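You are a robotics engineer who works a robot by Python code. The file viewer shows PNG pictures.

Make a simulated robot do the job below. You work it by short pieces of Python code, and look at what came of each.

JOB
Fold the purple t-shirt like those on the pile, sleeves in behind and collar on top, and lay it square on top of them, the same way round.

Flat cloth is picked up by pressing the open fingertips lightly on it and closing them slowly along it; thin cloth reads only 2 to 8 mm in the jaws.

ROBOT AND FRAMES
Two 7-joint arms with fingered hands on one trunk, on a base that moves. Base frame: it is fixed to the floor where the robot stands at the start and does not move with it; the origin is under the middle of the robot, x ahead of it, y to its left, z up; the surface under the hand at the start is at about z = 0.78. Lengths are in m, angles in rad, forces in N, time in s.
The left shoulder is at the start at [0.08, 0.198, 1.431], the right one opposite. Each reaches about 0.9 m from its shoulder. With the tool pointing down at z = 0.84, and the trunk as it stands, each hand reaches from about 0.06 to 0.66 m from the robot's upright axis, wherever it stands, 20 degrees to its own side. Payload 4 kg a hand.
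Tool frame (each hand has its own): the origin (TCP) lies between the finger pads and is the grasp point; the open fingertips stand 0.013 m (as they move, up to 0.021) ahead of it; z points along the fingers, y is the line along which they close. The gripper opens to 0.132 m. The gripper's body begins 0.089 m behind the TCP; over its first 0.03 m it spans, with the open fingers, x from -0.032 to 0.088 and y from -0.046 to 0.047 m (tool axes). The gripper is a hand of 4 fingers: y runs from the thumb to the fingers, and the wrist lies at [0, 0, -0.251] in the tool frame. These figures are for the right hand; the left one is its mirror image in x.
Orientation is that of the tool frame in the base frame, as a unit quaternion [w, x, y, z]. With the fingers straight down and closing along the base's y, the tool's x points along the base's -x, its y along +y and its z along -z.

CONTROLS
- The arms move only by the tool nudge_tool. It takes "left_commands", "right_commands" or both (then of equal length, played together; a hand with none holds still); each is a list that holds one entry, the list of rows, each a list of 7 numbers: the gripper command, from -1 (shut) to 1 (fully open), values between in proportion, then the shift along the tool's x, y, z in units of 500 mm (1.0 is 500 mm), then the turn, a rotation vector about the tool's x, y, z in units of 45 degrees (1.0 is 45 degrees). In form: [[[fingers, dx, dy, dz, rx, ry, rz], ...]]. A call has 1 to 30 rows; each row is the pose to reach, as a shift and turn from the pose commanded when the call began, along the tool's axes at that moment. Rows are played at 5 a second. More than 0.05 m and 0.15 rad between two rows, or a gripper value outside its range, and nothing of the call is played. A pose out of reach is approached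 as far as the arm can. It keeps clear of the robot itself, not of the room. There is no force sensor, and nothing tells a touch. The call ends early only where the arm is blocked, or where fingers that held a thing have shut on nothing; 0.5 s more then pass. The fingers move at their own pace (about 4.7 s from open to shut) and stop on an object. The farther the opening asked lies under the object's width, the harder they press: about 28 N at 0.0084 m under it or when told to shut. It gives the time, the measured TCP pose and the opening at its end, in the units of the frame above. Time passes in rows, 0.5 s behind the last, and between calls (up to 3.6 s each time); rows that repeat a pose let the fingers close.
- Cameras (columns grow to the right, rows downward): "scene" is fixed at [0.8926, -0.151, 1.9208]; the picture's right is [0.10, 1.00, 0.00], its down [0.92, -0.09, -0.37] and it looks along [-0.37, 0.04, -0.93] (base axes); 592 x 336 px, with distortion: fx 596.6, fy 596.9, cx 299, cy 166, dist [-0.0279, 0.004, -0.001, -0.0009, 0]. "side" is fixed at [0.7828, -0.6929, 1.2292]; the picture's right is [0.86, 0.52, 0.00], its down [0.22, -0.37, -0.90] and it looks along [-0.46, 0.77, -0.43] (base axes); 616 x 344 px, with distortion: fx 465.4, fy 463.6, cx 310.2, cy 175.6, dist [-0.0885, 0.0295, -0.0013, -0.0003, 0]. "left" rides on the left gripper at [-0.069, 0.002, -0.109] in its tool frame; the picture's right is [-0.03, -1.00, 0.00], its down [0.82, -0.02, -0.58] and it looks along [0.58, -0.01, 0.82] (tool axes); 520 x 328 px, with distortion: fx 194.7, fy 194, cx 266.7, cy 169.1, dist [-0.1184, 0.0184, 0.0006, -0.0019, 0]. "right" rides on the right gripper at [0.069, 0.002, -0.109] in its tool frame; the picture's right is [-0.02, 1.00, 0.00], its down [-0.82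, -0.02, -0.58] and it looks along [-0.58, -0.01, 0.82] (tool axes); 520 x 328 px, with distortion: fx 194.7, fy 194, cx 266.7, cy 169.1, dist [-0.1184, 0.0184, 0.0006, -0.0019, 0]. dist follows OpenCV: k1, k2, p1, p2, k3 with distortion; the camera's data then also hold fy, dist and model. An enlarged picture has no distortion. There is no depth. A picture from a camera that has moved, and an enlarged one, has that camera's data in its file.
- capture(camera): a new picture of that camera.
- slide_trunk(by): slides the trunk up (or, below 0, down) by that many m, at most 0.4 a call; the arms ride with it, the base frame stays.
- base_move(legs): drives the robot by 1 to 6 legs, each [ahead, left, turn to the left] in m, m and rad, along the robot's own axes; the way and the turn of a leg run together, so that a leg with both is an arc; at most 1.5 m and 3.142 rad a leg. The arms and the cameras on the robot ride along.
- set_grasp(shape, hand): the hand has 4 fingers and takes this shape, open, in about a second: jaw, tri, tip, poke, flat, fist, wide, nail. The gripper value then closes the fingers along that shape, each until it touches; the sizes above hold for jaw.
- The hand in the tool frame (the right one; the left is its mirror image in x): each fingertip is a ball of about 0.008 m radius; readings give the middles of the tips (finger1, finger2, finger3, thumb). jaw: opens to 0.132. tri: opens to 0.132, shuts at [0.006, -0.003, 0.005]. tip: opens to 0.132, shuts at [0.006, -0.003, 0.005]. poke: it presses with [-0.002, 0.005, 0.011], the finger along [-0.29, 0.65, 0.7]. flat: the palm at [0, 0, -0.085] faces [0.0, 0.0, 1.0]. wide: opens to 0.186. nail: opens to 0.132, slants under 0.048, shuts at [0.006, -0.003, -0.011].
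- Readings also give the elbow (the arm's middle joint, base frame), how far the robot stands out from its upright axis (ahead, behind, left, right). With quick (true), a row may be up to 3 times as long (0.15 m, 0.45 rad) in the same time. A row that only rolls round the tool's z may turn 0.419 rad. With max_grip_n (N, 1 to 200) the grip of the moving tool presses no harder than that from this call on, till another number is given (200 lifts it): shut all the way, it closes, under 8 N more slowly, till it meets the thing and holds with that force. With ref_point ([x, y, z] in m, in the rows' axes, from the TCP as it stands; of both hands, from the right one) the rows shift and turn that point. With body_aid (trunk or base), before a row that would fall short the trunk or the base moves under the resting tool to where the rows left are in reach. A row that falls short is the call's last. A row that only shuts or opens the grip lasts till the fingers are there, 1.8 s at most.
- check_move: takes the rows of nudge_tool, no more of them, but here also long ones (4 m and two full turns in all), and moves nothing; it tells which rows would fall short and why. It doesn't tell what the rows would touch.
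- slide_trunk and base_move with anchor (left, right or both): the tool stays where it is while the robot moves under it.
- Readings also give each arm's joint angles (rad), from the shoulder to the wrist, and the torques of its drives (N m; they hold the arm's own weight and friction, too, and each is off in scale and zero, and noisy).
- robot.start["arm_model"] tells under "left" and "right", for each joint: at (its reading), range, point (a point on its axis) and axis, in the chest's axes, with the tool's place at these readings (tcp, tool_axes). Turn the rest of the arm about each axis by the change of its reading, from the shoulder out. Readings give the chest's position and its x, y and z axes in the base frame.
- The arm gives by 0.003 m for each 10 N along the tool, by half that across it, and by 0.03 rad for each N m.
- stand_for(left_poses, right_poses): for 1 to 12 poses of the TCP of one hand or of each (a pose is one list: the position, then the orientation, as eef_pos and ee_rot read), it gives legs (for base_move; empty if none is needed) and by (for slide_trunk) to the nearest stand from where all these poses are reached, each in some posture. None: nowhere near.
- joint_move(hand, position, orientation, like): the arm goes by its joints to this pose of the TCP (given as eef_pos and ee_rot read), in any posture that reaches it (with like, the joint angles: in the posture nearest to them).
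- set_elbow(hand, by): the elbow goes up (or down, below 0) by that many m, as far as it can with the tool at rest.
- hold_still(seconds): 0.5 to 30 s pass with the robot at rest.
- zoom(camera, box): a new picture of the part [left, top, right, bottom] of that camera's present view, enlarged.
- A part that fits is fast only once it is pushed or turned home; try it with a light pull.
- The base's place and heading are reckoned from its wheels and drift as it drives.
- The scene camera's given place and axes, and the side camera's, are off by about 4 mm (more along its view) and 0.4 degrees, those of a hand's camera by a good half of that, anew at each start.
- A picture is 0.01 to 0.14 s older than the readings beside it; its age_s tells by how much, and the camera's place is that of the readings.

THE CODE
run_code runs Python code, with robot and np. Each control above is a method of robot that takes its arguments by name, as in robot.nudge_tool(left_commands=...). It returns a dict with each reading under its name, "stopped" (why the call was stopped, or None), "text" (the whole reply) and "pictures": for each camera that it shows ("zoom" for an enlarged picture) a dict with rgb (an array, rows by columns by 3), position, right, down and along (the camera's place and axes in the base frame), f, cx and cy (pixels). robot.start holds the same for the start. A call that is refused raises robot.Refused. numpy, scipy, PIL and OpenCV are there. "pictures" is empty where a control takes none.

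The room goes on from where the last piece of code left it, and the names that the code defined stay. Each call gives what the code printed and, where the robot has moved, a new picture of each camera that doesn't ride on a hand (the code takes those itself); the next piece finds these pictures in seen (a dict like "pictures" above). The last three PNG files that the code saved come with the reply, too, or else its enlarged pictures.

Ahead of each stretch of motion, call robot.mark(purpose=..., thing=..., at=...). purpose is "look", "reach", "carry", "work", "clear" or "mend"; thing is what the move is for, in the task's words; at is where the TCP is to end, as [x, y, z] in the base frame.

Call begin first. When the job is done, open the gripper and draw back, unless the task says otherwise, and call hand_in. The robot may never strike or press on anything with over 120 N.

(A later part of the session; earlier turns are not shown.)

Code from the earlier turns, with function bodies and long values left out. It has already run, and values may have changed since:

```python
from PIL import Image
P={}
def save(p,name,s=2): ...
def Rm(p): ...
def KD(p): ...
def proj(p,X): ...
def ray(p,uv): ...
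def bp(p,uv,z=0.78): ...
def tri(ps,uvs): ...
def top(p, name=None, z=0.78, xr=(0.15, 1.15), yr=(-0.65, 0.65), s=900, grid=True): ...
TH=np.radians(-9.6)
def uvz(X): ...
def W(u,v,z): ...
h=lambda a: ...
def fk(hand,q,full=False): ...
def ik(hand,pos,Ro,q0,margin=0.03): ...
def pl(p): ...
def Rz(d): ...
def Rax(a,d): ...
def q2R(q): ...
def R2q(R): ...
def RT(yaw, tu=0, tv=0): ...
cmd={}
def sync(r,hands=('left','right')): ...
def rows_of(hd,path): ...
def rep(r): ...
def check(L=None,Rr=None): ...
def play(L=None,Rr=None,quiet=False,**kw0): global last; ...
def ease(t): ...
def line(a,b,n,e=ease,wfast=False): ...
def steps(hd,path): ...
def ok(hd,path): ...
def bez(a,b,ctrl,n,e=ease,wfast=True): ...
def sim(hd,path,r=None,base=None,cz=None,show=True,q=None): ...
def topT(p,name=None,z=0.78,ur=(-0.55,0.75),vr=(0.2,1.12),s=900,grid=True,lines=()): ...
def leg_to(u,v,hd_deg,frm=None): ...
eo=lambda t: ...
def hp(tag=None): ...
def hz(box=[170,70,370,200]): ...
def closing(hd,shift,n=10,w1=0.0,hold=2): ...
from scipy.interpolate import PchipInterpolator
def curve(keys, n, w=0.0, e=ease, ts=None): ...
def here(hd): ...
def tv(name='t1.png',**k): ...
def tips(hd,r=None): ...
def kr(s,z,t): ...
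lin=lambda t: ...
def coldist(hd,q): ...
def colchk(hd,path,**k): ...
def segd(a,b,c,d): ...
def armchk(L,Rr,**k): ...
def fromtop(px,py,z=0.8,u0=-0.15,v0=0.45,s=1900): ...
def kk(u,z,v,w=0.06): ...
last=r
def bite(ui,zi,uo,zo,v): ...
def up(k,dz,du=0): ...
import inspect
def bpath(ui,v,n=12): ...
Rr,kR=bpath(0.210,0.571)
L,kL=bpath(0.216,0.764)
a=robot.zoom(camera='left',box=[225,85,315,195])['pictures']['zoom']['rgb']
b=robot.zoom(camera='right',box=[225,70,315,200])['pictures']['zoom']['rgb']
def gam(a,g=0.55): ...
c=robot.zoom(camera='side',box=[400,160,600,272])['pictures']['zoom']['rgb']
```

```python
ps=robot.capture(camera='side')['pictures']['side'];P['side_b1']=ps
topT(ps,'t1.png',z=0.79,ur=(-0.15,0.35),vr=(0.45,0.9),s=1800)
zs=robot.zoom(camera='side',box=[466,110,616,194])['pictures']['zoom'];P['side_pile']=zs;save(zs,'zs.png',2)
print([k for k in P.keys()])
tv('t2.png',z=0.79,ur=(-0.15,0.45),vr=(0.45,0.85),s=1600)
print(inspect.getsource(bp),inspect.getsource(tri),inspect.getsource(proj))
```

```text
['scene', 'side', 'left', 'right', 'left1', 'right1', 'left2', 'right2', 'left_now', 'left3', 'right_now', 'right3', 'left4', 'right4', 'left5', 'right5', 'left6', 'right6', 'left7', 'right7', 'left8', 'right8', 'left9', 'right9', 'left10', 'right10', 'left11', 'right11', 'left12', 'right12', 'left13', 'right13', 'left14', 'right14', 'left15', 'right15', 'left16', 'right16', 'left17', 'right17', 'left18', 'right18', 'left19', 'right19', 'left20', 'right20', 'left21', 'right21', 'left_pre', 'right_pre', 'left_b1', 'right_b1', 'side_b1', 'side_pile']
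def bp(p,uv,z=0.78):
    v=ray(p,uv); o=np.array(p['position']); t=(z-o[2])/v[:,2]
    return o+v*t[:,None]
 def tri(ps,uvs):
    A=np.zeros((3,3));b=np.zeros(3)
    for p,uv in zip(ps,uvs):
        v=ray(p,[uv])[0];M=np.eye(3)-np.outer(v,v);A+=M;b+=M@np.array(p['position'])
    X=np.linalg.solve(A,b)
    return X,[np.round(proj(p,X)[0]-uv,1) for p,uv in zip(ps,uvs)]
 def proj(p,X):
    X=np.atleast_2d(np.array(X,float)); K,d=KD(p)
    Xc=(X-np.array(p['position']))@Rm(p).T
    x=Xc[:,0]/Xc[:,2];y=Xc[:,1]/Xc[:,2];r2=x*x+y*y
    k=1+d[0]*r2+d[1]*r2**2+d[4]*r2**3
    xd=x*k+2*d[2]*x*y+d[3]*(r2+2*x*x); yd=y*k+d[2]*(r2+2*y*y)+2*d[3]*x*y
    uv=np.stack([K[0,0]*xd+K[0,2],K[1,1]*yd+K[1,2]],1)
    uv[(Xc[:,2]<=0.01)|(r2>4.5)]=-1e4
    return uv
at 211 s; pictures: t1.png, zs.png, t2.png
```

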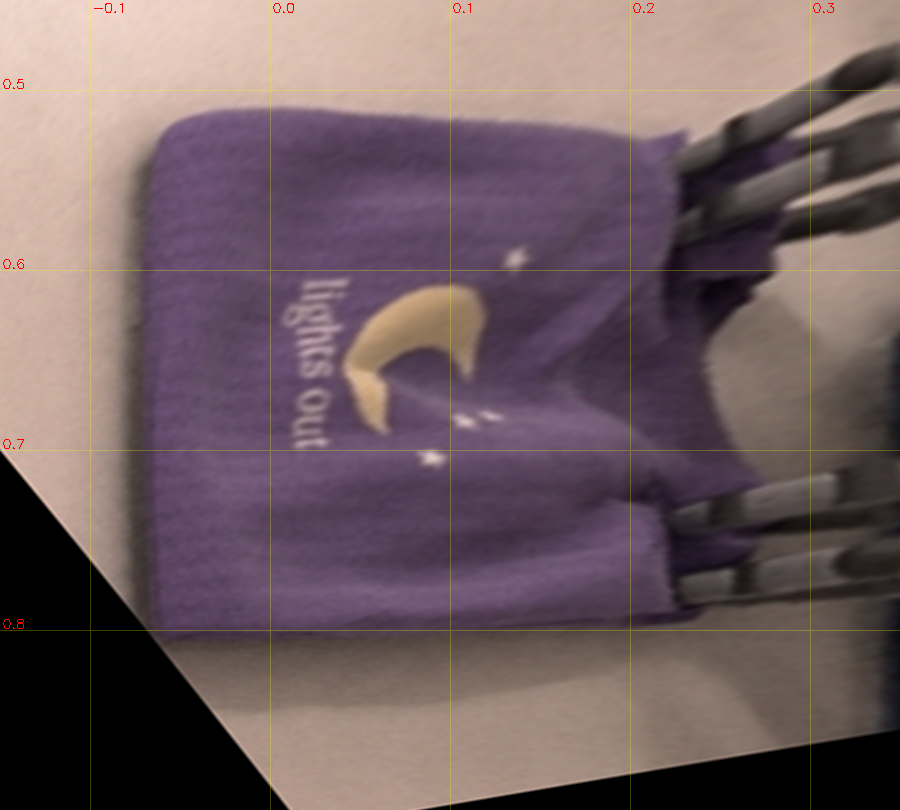

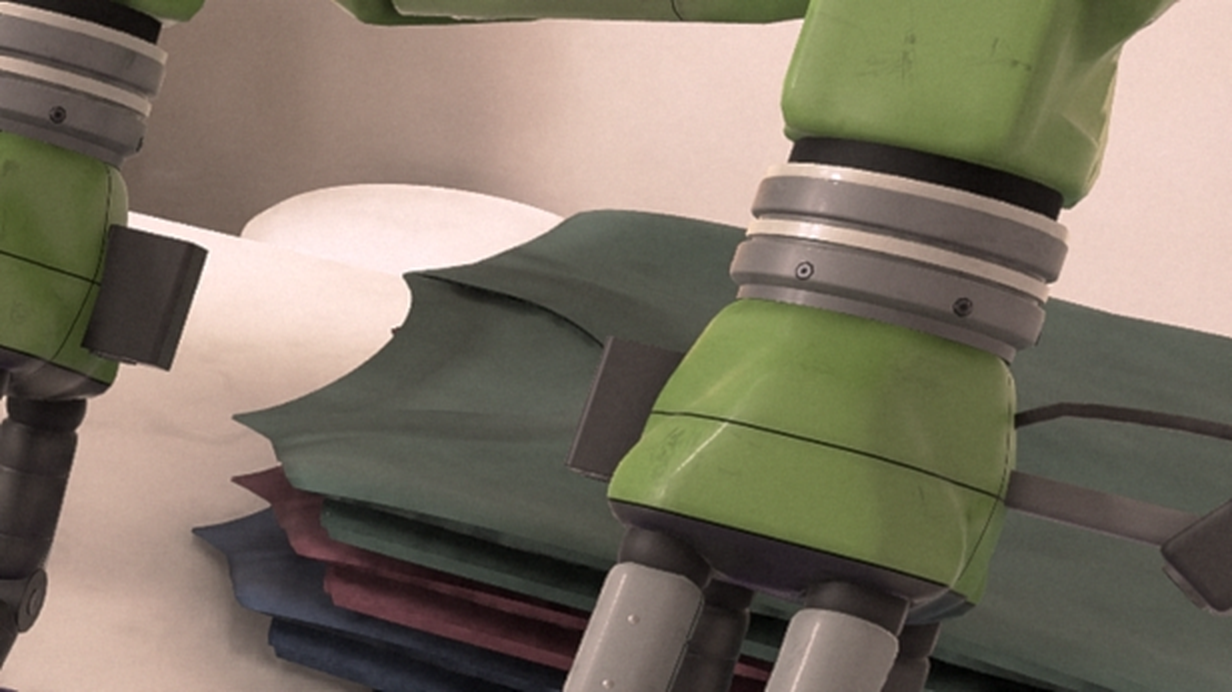

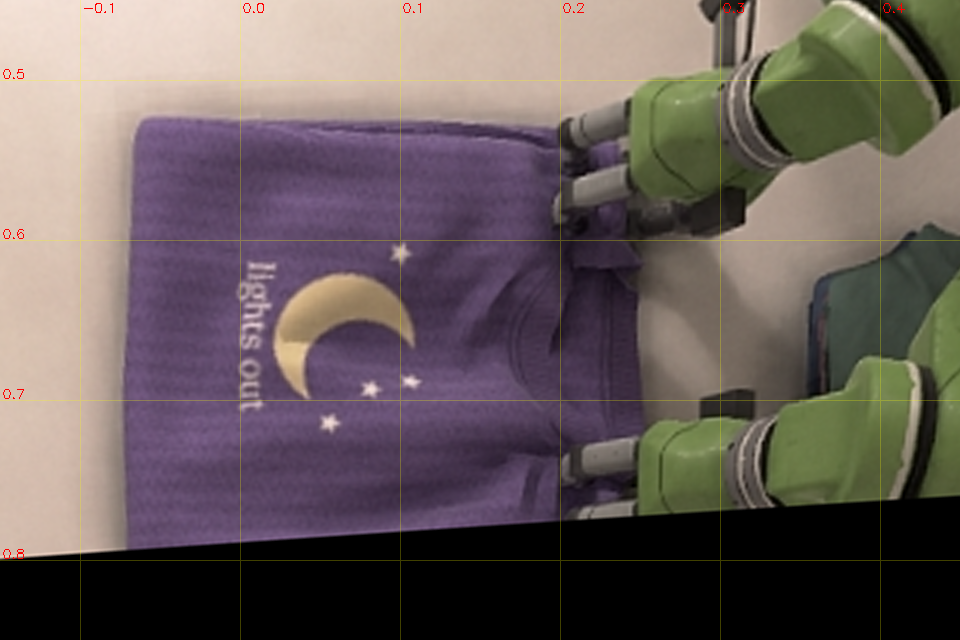

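```python
def pairk(k):
    uc,vc,z,ps_,tau=k[:5];dz=k[5] if len(k)>5 else 0
    c,s=np.cos(np.radians(ps_)),np.sin(np.radians(ps_));du,dv=0.003,0.0965
    ou,ov=du*c+dv*s,-du*s+dv*c;R=RT(ps_,tau*c,-tau*s)
    return (W(uc+ou,vc+ov,z+dz),R,0.0),(W(uc-ou,vc-ov,z-dz),R,0.0)
def pcurve(keys,n,e=ease,ts=None):
    K=np.array(keys,float);f=PchipInterpolator(np.linspace(0,1,len(K)) if ts is None else ts,K)
    o=[pairk(f(min(1,e(i/n)))) for i in range(1,n+1)]
    return [a for a,b in o],[b for a,b in o]
k0=[0.22873,0.6675,0.7978,0,24.6,0]
print([np.round(pairk(k0)[i][0]-cmd[hd][0],4) for i,hd in enumerate(('left','right'))])
kA=[0.222,0.6675,0.87,0,20,0.001]
LA,RA=pcurve([k0,kA],6)
print(steps('left',LA),armchk(LA,RA))
def chain(segs):
    q={'left':np.array(last['left_joint angles']),'right':np.array(last['right_joint angles'])}
    for name,L,Rr,base,cz in segs:
        oL=sim('left',L,show=False,q=q['left'],base=base,cz=cz);oR=sim('right',Rr,show=False,q=q['right'],base=base,cz=cz);m=9
        for (ql,el,pl_),(qr,er,pr),l,r_ in zip(oL,oR,L,Rr):
            sl=[(pl_[2],pl_[3]),(pl_[3],pl_[5]),(pl_[5],l[0])];sr=[(pr[2],pr[3]),(pr[3],pr[5]),(pr[5],r_[0])]
            m=min(m,min(segd(*a,*b) for a in sl for b in sr))
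        print(name,'arm %.3f colL %.3f colR %.3f err %.4f'%(m,min(coldist('left',x[0]) for x in oL),min(coldist('right',x[0]) for x in oR),max(x[1] for x in oL+oR)),oL[-1][0].round(2),oR[-1][0].round(2))
        q={'left':oL[-1][0],'right':oR[-1][0]}
cz0=last['chest position'][2];b0=last['robot x, y, heading'];print(last['chest position'],b0)
kB=list(kA);kB[2]+=0.19
kC=[0.225,0.67,1.165,62.7,25,0.003]
LC,RC=pcurve([kB,[0.222,0.6675,1.13,25,20,0.003],kC],14)
b1=list(W(0.50,0.25,0)[:2])+[TH]
def rebase(k,ba,bb):
    p=W(k[0],k[1],0)-np.array([ba[0],ba[1],0]);d=np.degrees(bb[2]-ba[2]);p=Rz(d)@p+np.array([bb[0],bb[1],0]);x=uvz(p)[0]
    return [x[0],x[1],k[2],k[3]+d]+list(k[4:])
kD=rebase(kC,b0,b1);print(kD)
kE=[0.4975,0.94,1.15,90,30,0.003]
LE,RE=pcurve([kD,kE],10)
LF,RF=pcurve([kE,[0.4975,0.90,1.06,90,30,0.003],[0.4975,0.78,0.95,90,30,0.002],[0.4975,0.656,0.86,90,30,0]],20)
chain([('A',LA,RA,None,None),('C',LC,RC,None,cz0+0.19),('E',LE,RE,b1,cz0+0.19),('F',LF,RF,b1,cz0+0.19)])
for hd in ('left','right'): print([j['range'] for j in robot.start['arm_model'][hd]['joints']] if 'joints' in robot.start['arm_model'][hd] else robot.start['arm_model'][hd].keys())
```

```text
[array([-0., -0.,  0.]), array([-0., -0.,  0.])]
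(np.float64(0.015), 0.016) {'arm': 0.137, 'colL': 0.109, 'colR': 0.085, 'err': 0.0, 'qL': array([-0.3 ,  0.3 ,  0.69,  1.  ,  2.64,  2.17, -1.48]), 'qR': array([-0.45, -0.56,  1.37,  1.21,  0.71, -2.63, -0.67])}
[0.3286, 0.4756, 1.2354] [0.3267, 0.4772, -0.645]
[np.float64(0.43), np.float64(0.7675), 1.165, np.float64(90.0557777859381), 25, 0.003]
A arm 0.137 colL 0.109 colR 0.085 err 0.0000 [-0.3   0.3   0.69  1.    2.64  2.17 -1.48] [-0.45 -0.56  1.37  1.21  0.71 -2.63 -0.67]
C arm 0.149 colL 0.051 colR 0.031 err 0.0000 [-0.48 -0.14  1.13  1.41  1.82  2.65 -0.75] [-0.09 -0.24  1.11  1.58  1.08 -2.67 -1.95]
E arm 0.193 colL 0.054 colR 0.049 err 0.0000 [-0.21  0.4   0.64  1.17  2.32  2.1  -0.54] [-0.2   0.43  0.57  1.2   0.61 -2.08 -2.28]
F arm 0.193 colL 0.044 colR 0.044 err 0.0000 [-0.48 -0.51  0.3   1.8   2.51  1.34  0.16] [-0.45 -0.49  0.27  1.81  0.13 -1.33 -2.27]
dict_keys(['at', 'range', 'point', 'axis', 'slides', 'tcp', 'tool_axes'])
dict_keys(['at', 'range', 'point', 'axis', 'slides', 'tcp', 'tool_axes'])
at 211 s; pictures: none, as the robot has not moved
```

```python
for hd in ('left','right'): print(robot.start['arm_model'][hd]['range'])
print(ok('left',LA),ok('right',RA))
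robot.mark(purpose='carry',thing='purple t-shirt (folded) onto the pile',at=[float(x) for x in RF[-1][0]])
r=play(LA,RA)
hp('_b2');hz([170,70,370,200])
```

```text
[[-1.8675, 1.8675], [-1.15192, 2.16421], [-0.45379, 1.65806], [0.03491, 2.56563], [-2.86234, 2.86234], [-2.86234, 2.86234], [-3.00197, 3.00197]]
[[-1.8675, 1.8675], [-1.15192, 2.16421], [-0.45379, 1.65806], [0.03491, 2.56563], [-2.86234, 2.86234], [-2.86234, 2.86234], [-3.00197, 3.00197]]
every row is in reach every row is in reach
t 213.1 stopped None base [0.3267, 0.4773, -0.645] chest z 1.2353
left uvz [0.2254 0.7633 0.8715] err mm [-0.6  0.5  0.5] rot err 0.3 w 0.0089 q [-0.297, 0.295, 0.695, 1.018, 2.63, 2.183, -1.487]
    tips [[-0.0183, 0.0059, 0.0028], [0.0178, 0.0082, 0.0032], [0.0175, -0.0081, 0.0033], [-0.0184, -0.0094, 0.0039]] tq [-1.03, 15.8, 13.74, 6.38, 0.02, -0.07, -0.1]
right uvz [0.2191 0.571  0.8688] err mm [-0.   0.1 -0.2] rot err 0.2 w 0.0109 q [-0.461, -0.572, 1.377, 1.222, 0.707, -2.632, -0.663]
    tips [[0.018, 0.0055, 0.0018], [-0.0182, 0.0068, 0.0019], [-0.0179, -0.0095, 0.0028], [0.0177, -0.0106, 0.0046]] tq [-0.62, 7.22, 12.55, 5.39, -0.44, -0.48, 0.08]
at 214 s; pictures: scene, side, left.png, right.png, hz.png
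```

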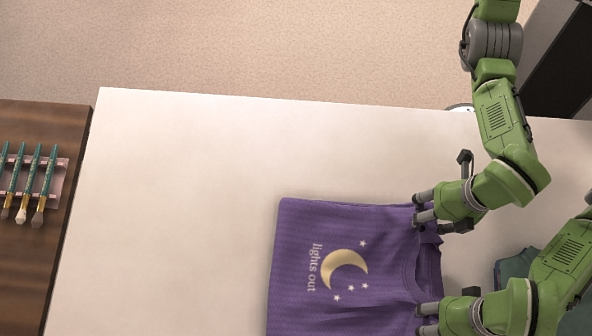

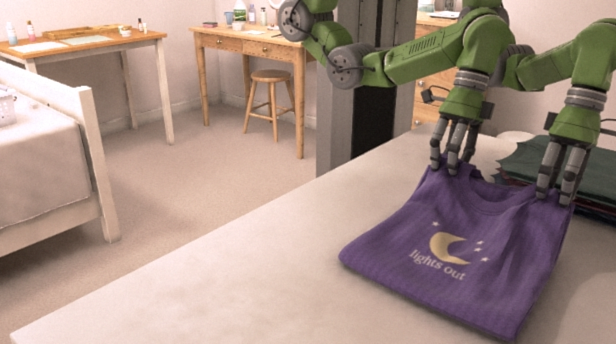

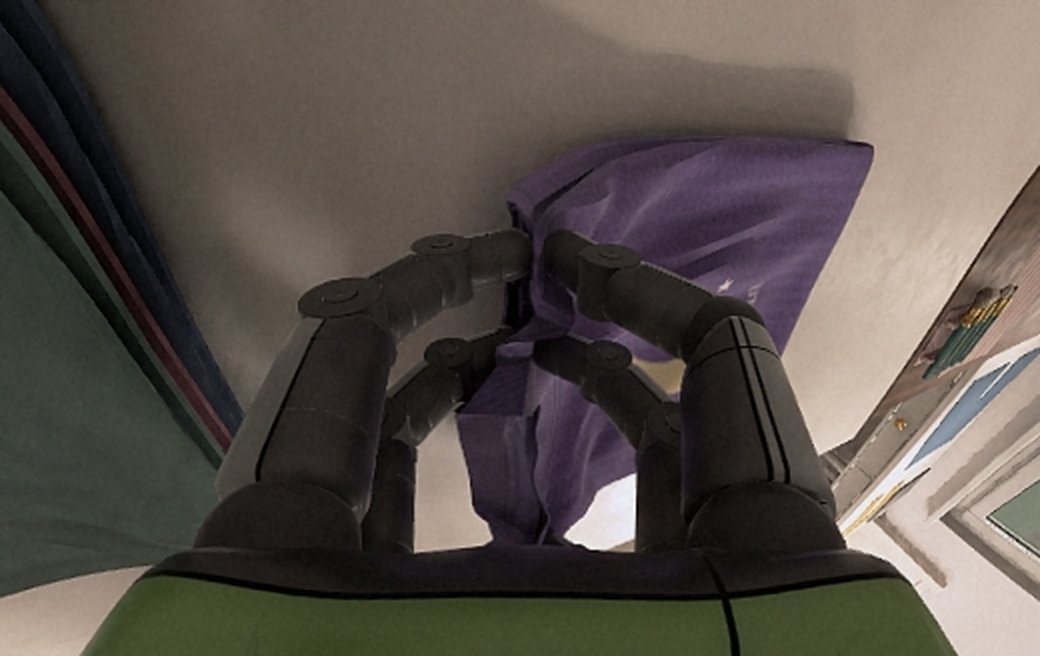

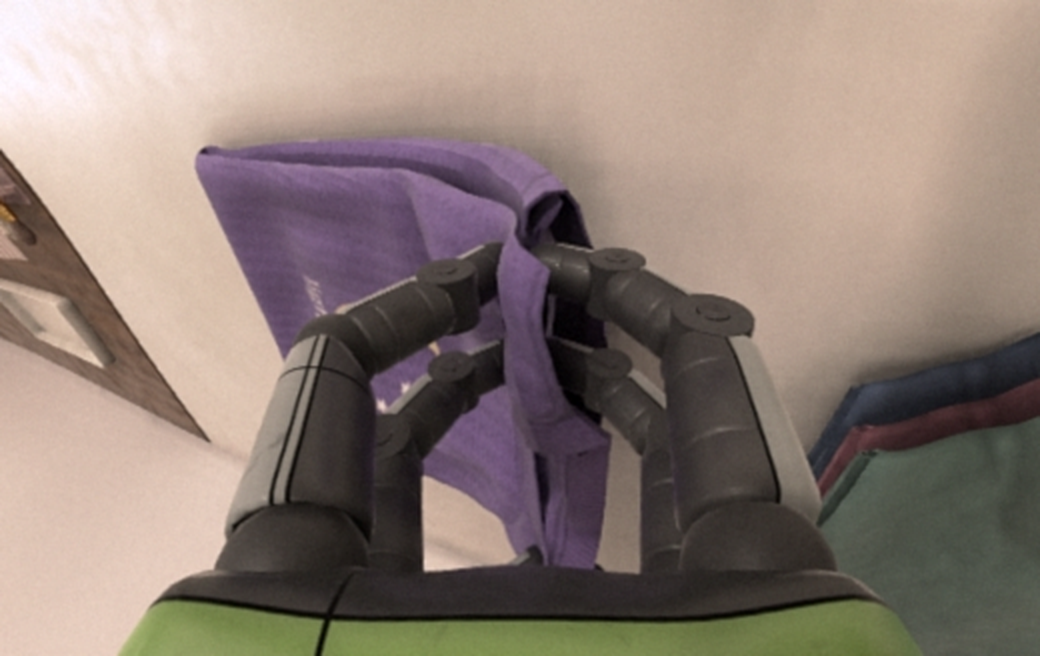

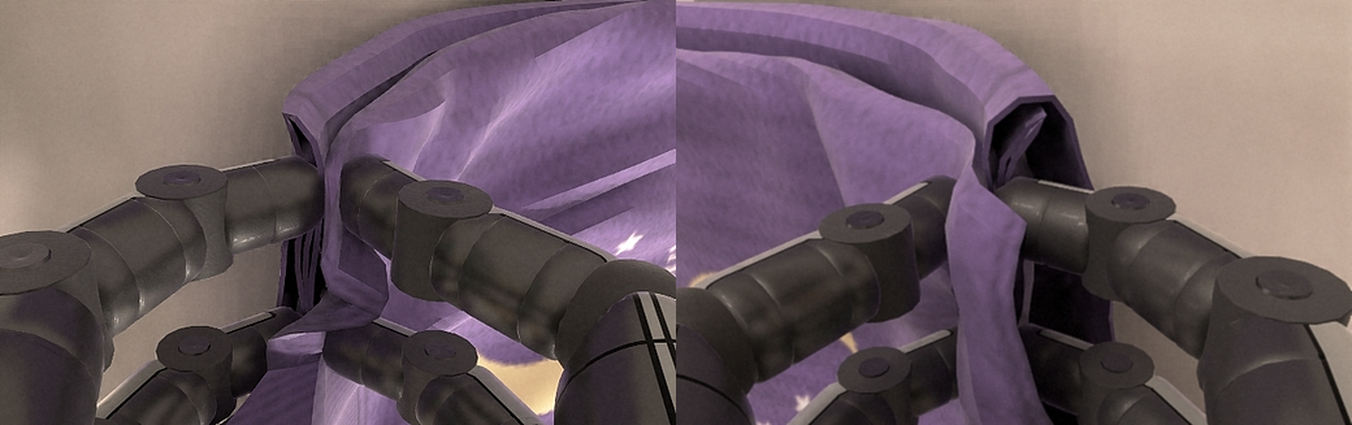

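```python
r=robot.slide_trunk(by=0.19);last=r;sync(r);rep(r)
hp('_b3');hz([170,70,370,200])
```

```text
t 220.9 stopped None base [0.3267, 0.4773, -0.645] chest z 1.4233
left uvz [0.2251 0.7641 1.0604] err mm [0. 0. 0.] rot err 0.0 w 0.0089 q [-0.297, 0.291, 0.707, 1.009, 2.632, 2.182, -1.485]
    tips [[-0.0183, 0.0059, 0.0028], [0.0178, 0.0082, 0.0032], [0.0175, -0.0081, 0.0033], [-0.0184, -0.0094, 0.0039]] tq [-0.48, 16.14, 14.25, 6.54, 0.08, -0.04, -0.15]
right uvz [0.219  0.5715 1.0581] err mm [0. 0. 0.] rot err 0.0 w 0.0106 q [-0.461, -0.588, 1.41, 1.197, 0.691, -2.613, -0.675]
    tips [[0.018, 0.0055, 0.0018], [-0.0182, 0.0068, 0.0019], [-0.0179, -0.0095, 0.0028], [0.0177, -0.0106, 0.0046]] tq [-0.53, 6.28, 13.19, 5.62, -0.37, -0.56, 0.1]
at 222 s; pictures: scene, side, left.png, right.png, hz.png
```

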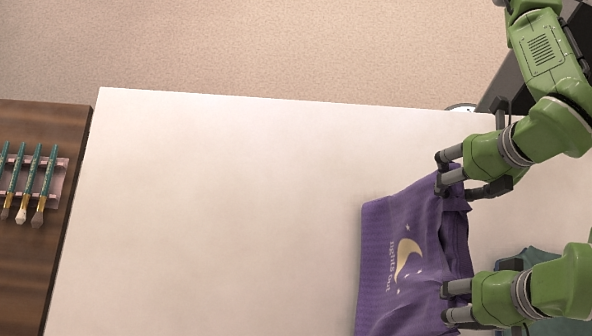

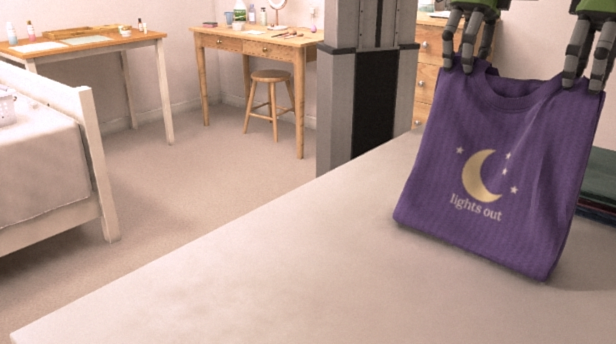

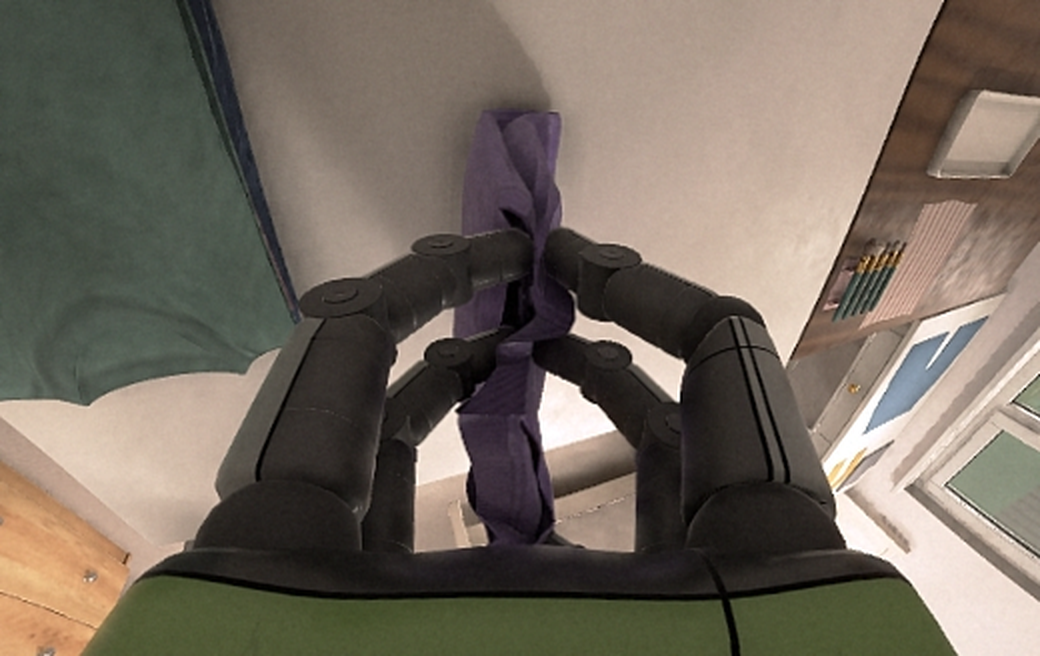

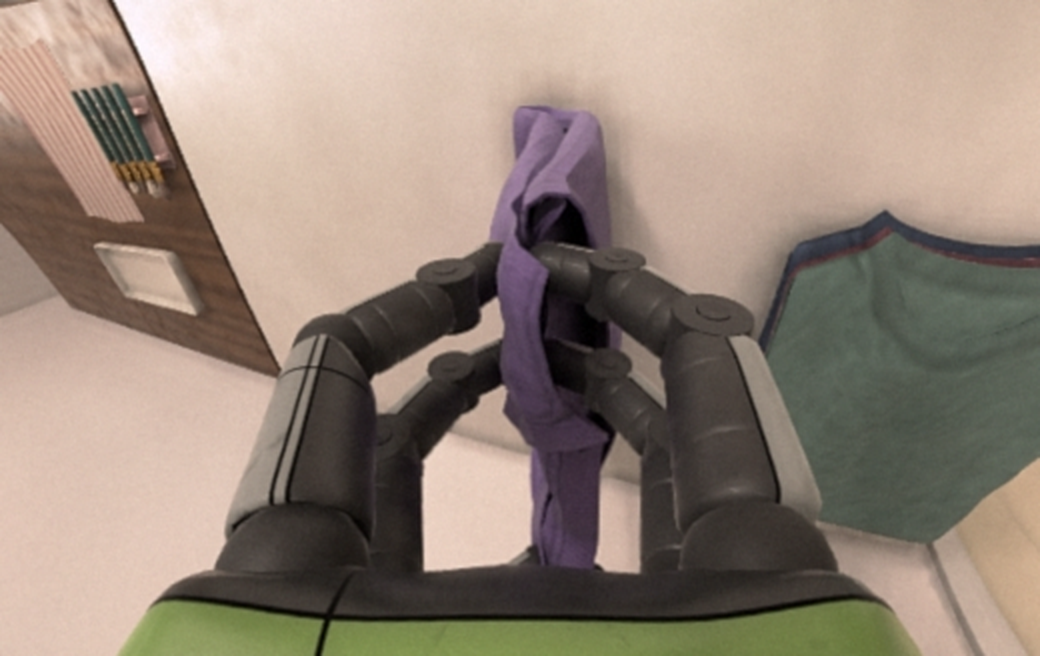

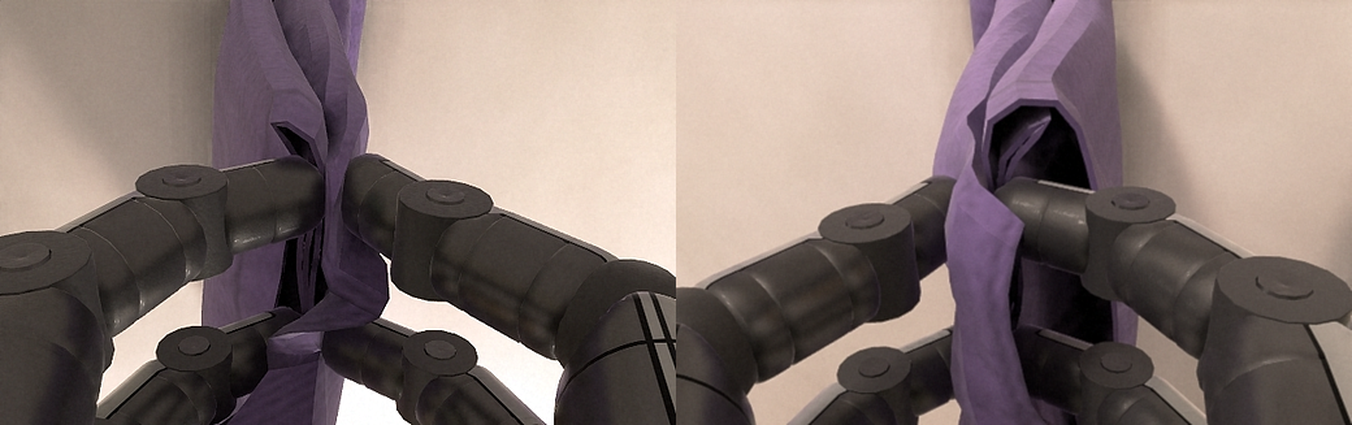

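```python
zl=robot.zoom(camera='left',box=[0,0,200,215])['pictures']['zoom'];P['zl_b3']=zl
zr=robot.zoom(camera='right',box=[360,90,520,290])['pictures']['zoom'];P['zr_b3']=zr
a=topT(P['left_b3'],None,z=0.828,ur=(0.28,0.72),vr=(0.52,1.04),s=1400)
b=topT(P['right_b3'],None,z=0.828,ur=(0.28,0.72),vr=(0.52,1.04),s=1400)
Image.fromarray(gam(np.hstack([a,b]),0.8)).save('t1.png')
save(zr,'zr.png',2);save(zl,'zl.png',2)
```

```text
at 226 s; pictures: t1.png, zr.png, zl.png
```

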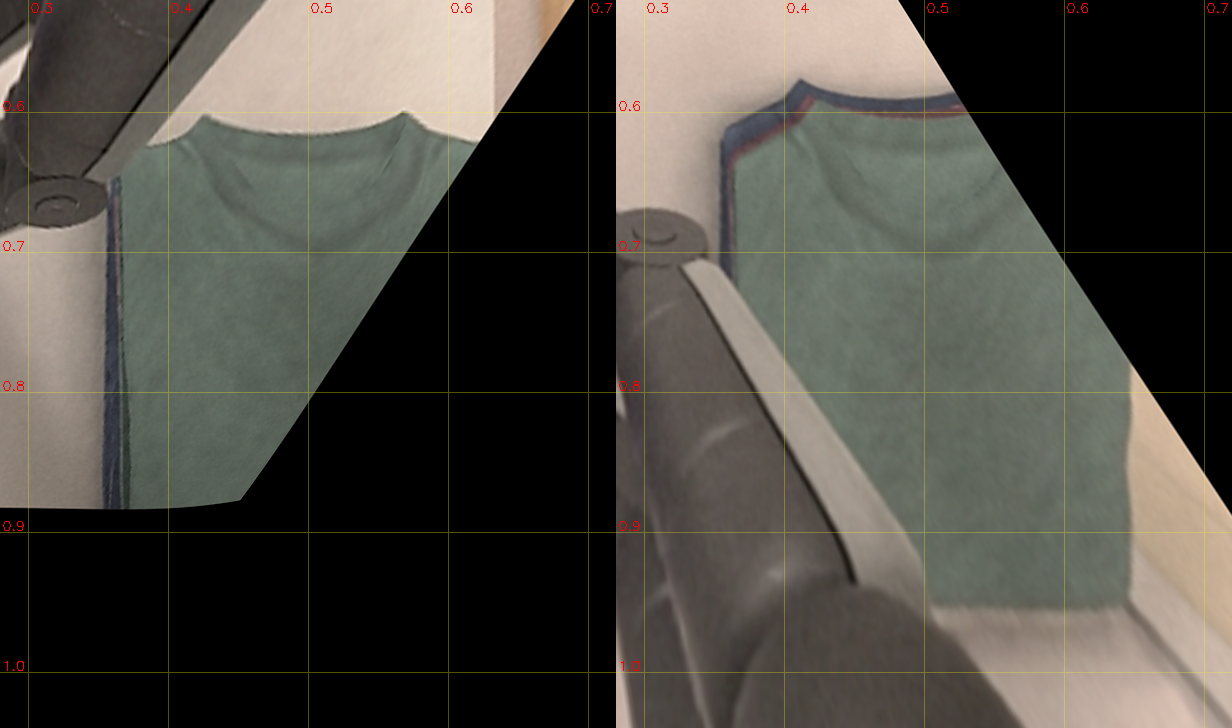

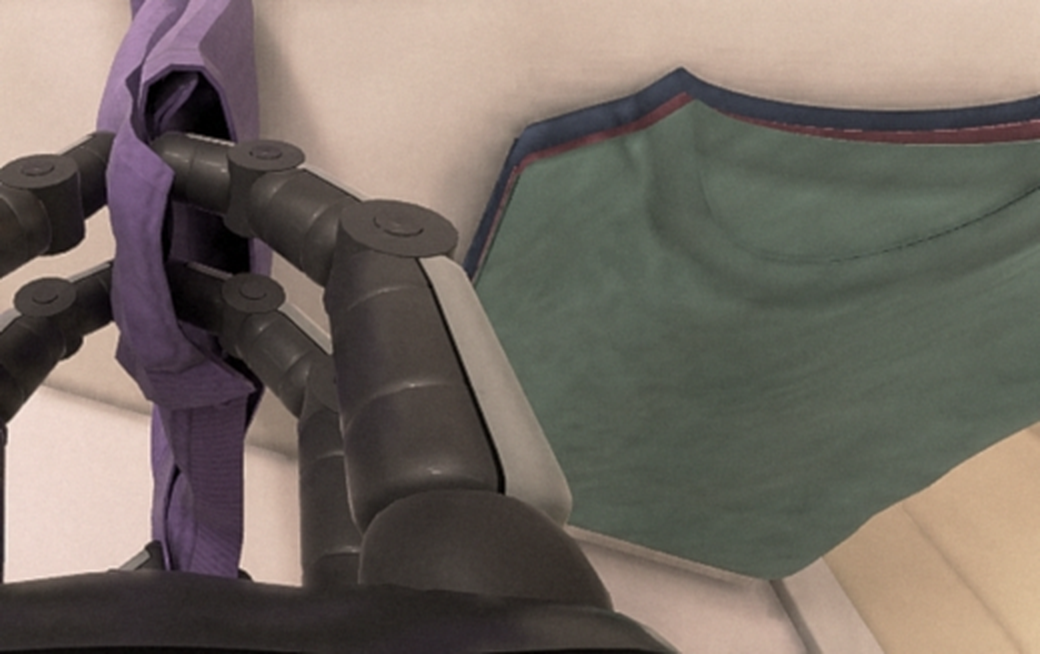

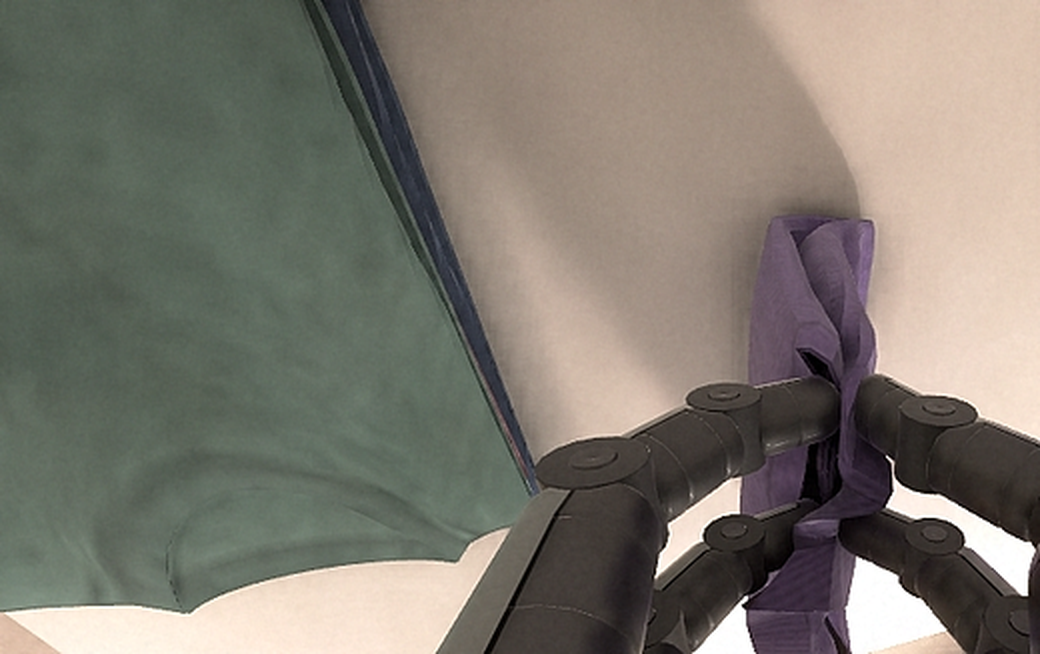

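```python
kB=[0.222,0.6675,1.0592,0,20,0.001]
print([np.round(pairk(kB)[i][0]-cmd[hd][0],4) for i,hd in enumerate(('left','right'))])
kC=[0.225,0.67,1.17,62.7,20,0.003]
LC,RC=pcurve([kB,[0.215,0.6675,1.125,16,18,0.003],kC],16)
a=armchk(LC,RC);print(a,steps('left',LC),steps('right',RC));print(ok('left',LC),ok('right',RC))
print(leg_to(0.503,0.25,0))
go=a['arm']>0.125 and a['colL']>0.015 and a['colR']>0.015 and a['err']<0.002
print(go)
```

```text
[array([-0.0001, -0.0001, -0.0002]), array([-0.0005,  0.0001,  0.0001])]
{'arm': 0.146, 'colL': 0.052, 'colR': 0.031, 'err': 0.0, 'qL': array([-0.46, -0.13,  1.26,  1.23,  1.75,  2.78, -0.86]), 'qR': array([-0.09, -0.25,  1.27,  1.37,  1.21, -2.81, -1.83])} (np.float64(0.014), 0.119) (np.float64(0.0123), 0.119)
every row is in reach every row is in reach
[0.012606927022765219, -0.01989366665032942, 0.47744839180854437]
True
at 226 s; pictures: scene, side
```

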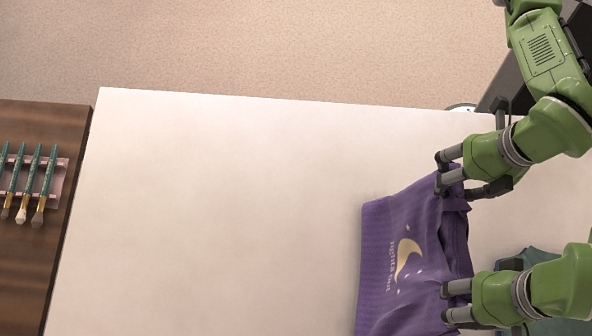

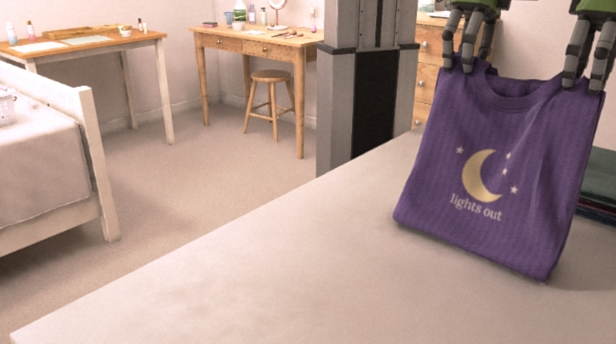

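```python
kC=[0.225,0.67,1.17,62.7,25,0.003]
LC,RC=pcurve([kB,[0.215,0.6675,1.125,16,21,0.003],kC],16)
a=armchk(LC,RC);print(a)
r=play(LC,RC)
hp('_b4');hz([170,70,370,200])
```

```text
{'arm': 0.146, 'colL': 0.051, 'colR': 0.029, 'err': 0.0, 'qL': array([-0.48, -0.15,  1.17,  1.38,  1.8 ,  2.67, -0.77]), 'qR': array([-0.09, -0.27,  1.17,  1.54,  1.08, -2.67, -1.95])}
t 229.3 stopped None base [0.3267, 0.4773, -0.645] chest z 1.4293
left uvz [0.3118 0.7104 1.1739] err mm [-1.2 -0.1  0.9] rot err 0.1 w 0.0089 q [-0.487, -0.162, 1.155, 1.405, 1.812, 2.655, -0.754]
    tips [[-0.0183, 0.0059, 0.0028], [0.0178, 0.0082, 0.0032], [0.0175, -0.0081, 0.0033], [-0.0181, -0.0101, 0.0044]] tq [-0.88, 10.62, 12.86, 5.34, -0.42, -0.41, -0.04]
right uvz [0.1379 0.6281 1.1682] err mm [-0.3  0.1  1.2] rot err 0.2 w 0.0106 q [-0.096, -0.393, 1.33, 1.428, 0.935, -2.496, -2.087]
    tips [[0.018, 0.0055, 0.0018], [-0.0179, 0.0066, 0.0019], [-0.0179, -0.0095, 0.0028], [0.019, -0.0111, 0.0046]] tq [-0.17, 8.8, 12.75, 5.48, -0.04, 0.13, -0.01]
at 231 s; pictures: scene, side, left.png, right.png, hz.png
```

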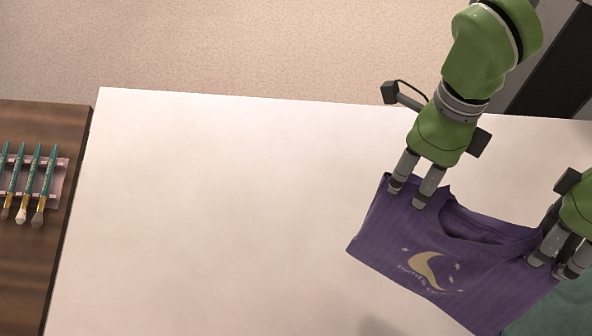

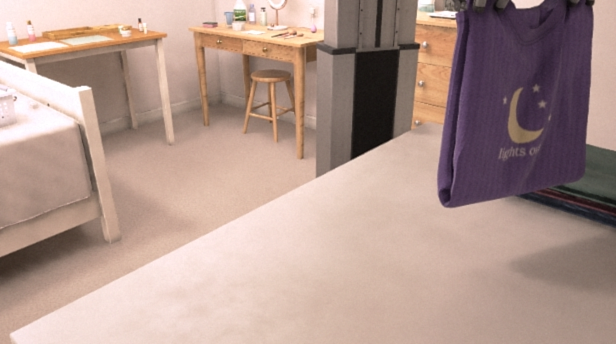

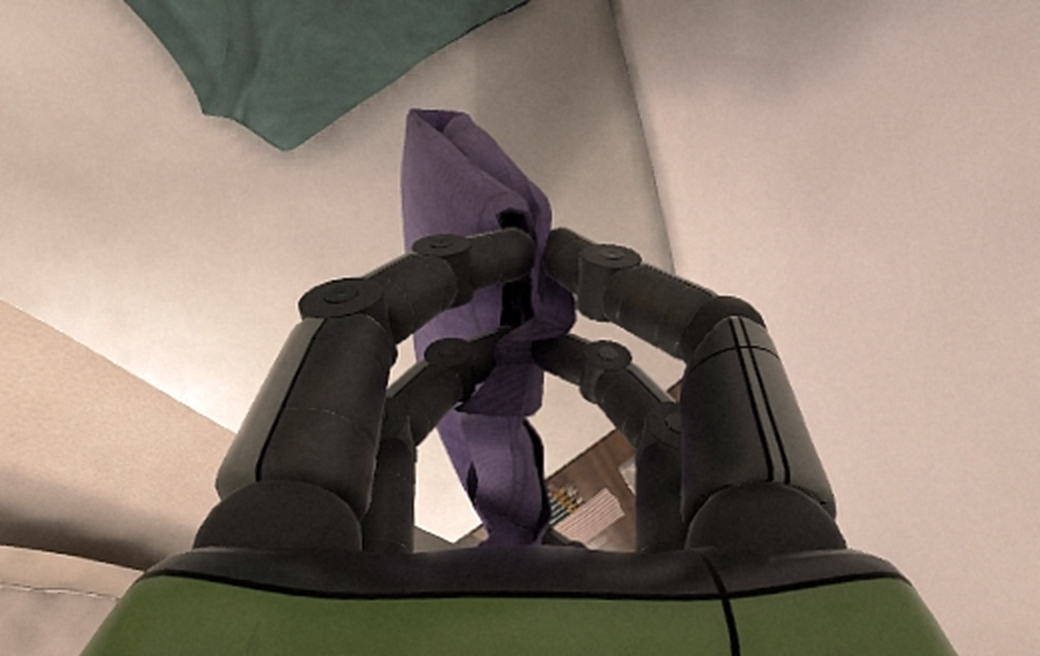

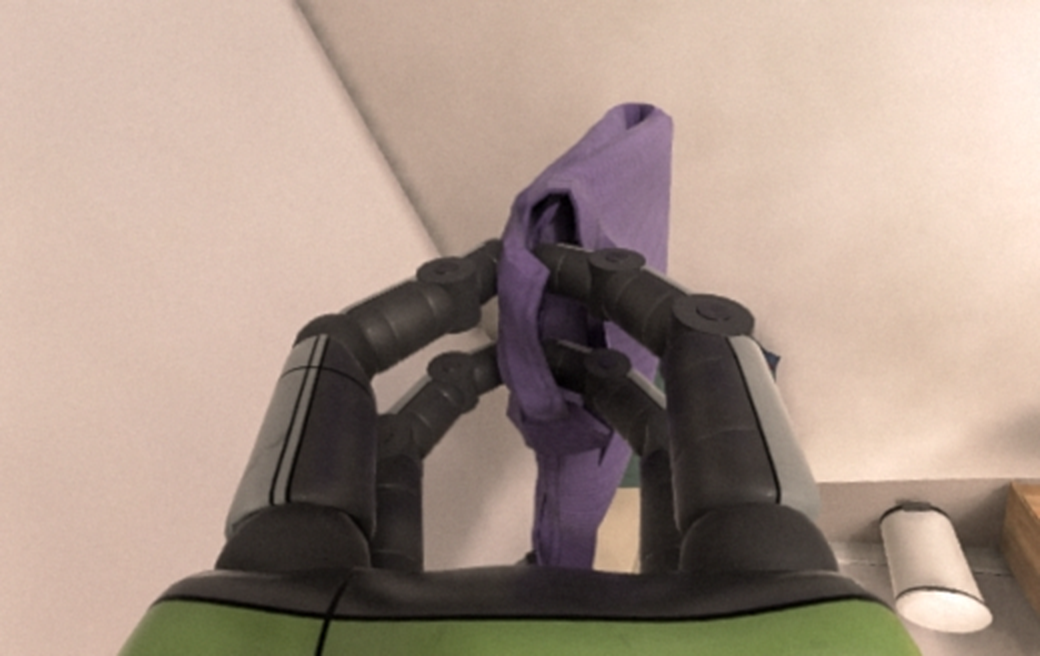

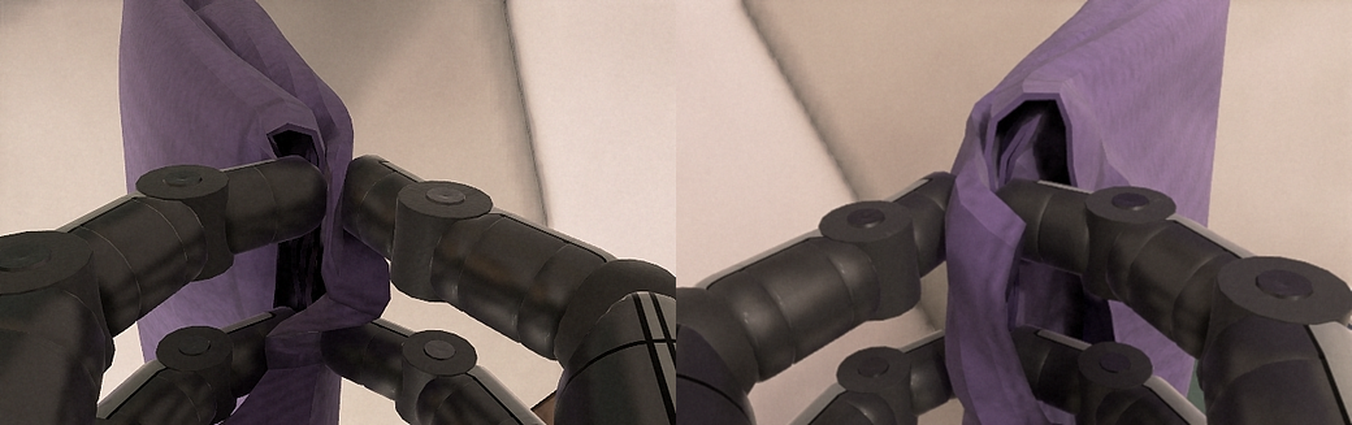

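```python
X,e=tri([seen['side'],seen['scene'],P['right_b4']],[np.array([447,207.]),np.array([347,250.]),np.array(h([634,103]))]);print(uvz(X),e)
X2,e=tri([seen['side'],P['left_b4']],[np.array([584,177.]),np.array(h([430,110]))]);print(uvz(X2),e)
if min(X[2],X2[2])>0.852:
    r=robot.base_move(legs=[leg_to(0.503,0.25,0)]);last=r;sync(r);rep(r)
    hp('_b5')
    a=topT(P['left_b5'],None,z=0.828,ur=(0.28,0.72),vr=(0.52,1.04),s=1400)
    b=topT(P['right_b5'],None,z=0.828,ur=(0.28,0.72),vr=(0.52,1.04),s=1400)
    Image.fromarray(gam(np.hstack([a,b]),0.8)).save('t1.png')
```

```text
[[0.0726 0.6395 0.8678]] [array([1.4, 1.1]), array([ 2.3, -1.4]), array([-1. , -2.3])]
[[0.3355 0.7731 0.8692]] [array([-6.4, -0.6]), array([ 4.4, -3.8])]
t 236.2 stopped None base [0.3302, 0.4562, -0.158] chest z 1.4293
left uvz [0.5351 0.7629 1.1739] err mm [0. 0. 0.] rot err 0.0 w 0.0089 q [-0.487, -0.162, 1.157, 1.405, 1.812, 2.655, -0.756]
    tips [[-0.0183, 0.0059, 0.0028], [0.0178, 0.0082, 0.0032], [0.0175, -0.0081, 0.0033], [-0.0181, -0.0101, 0.0044]] tq [-0.42, 11.29, 12.58, 5.29, -0.33, -0.53, 0.0]
right uvz [0.3425 0.7721 1.1683] err mm [0. 0. 0.] rot err 0.0 w 0.0106 q [-0.096, -0.394, 1.33, 1.433, 0.935, -2.494, -2.087]
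    tips [[0.018, 0.0055, 0.0018], [-0.0179, 0.0066, 0.0019], [-0.0179, -0.0095, 0.0028], [0.019, -0.0095, 0.0036]] tq [-0.22, 8.71, 12.64, 4.95, -0.11, 0.13, -0.04]
at 237 s; pictures: scene, side, left.png, right.png, t1.png
```

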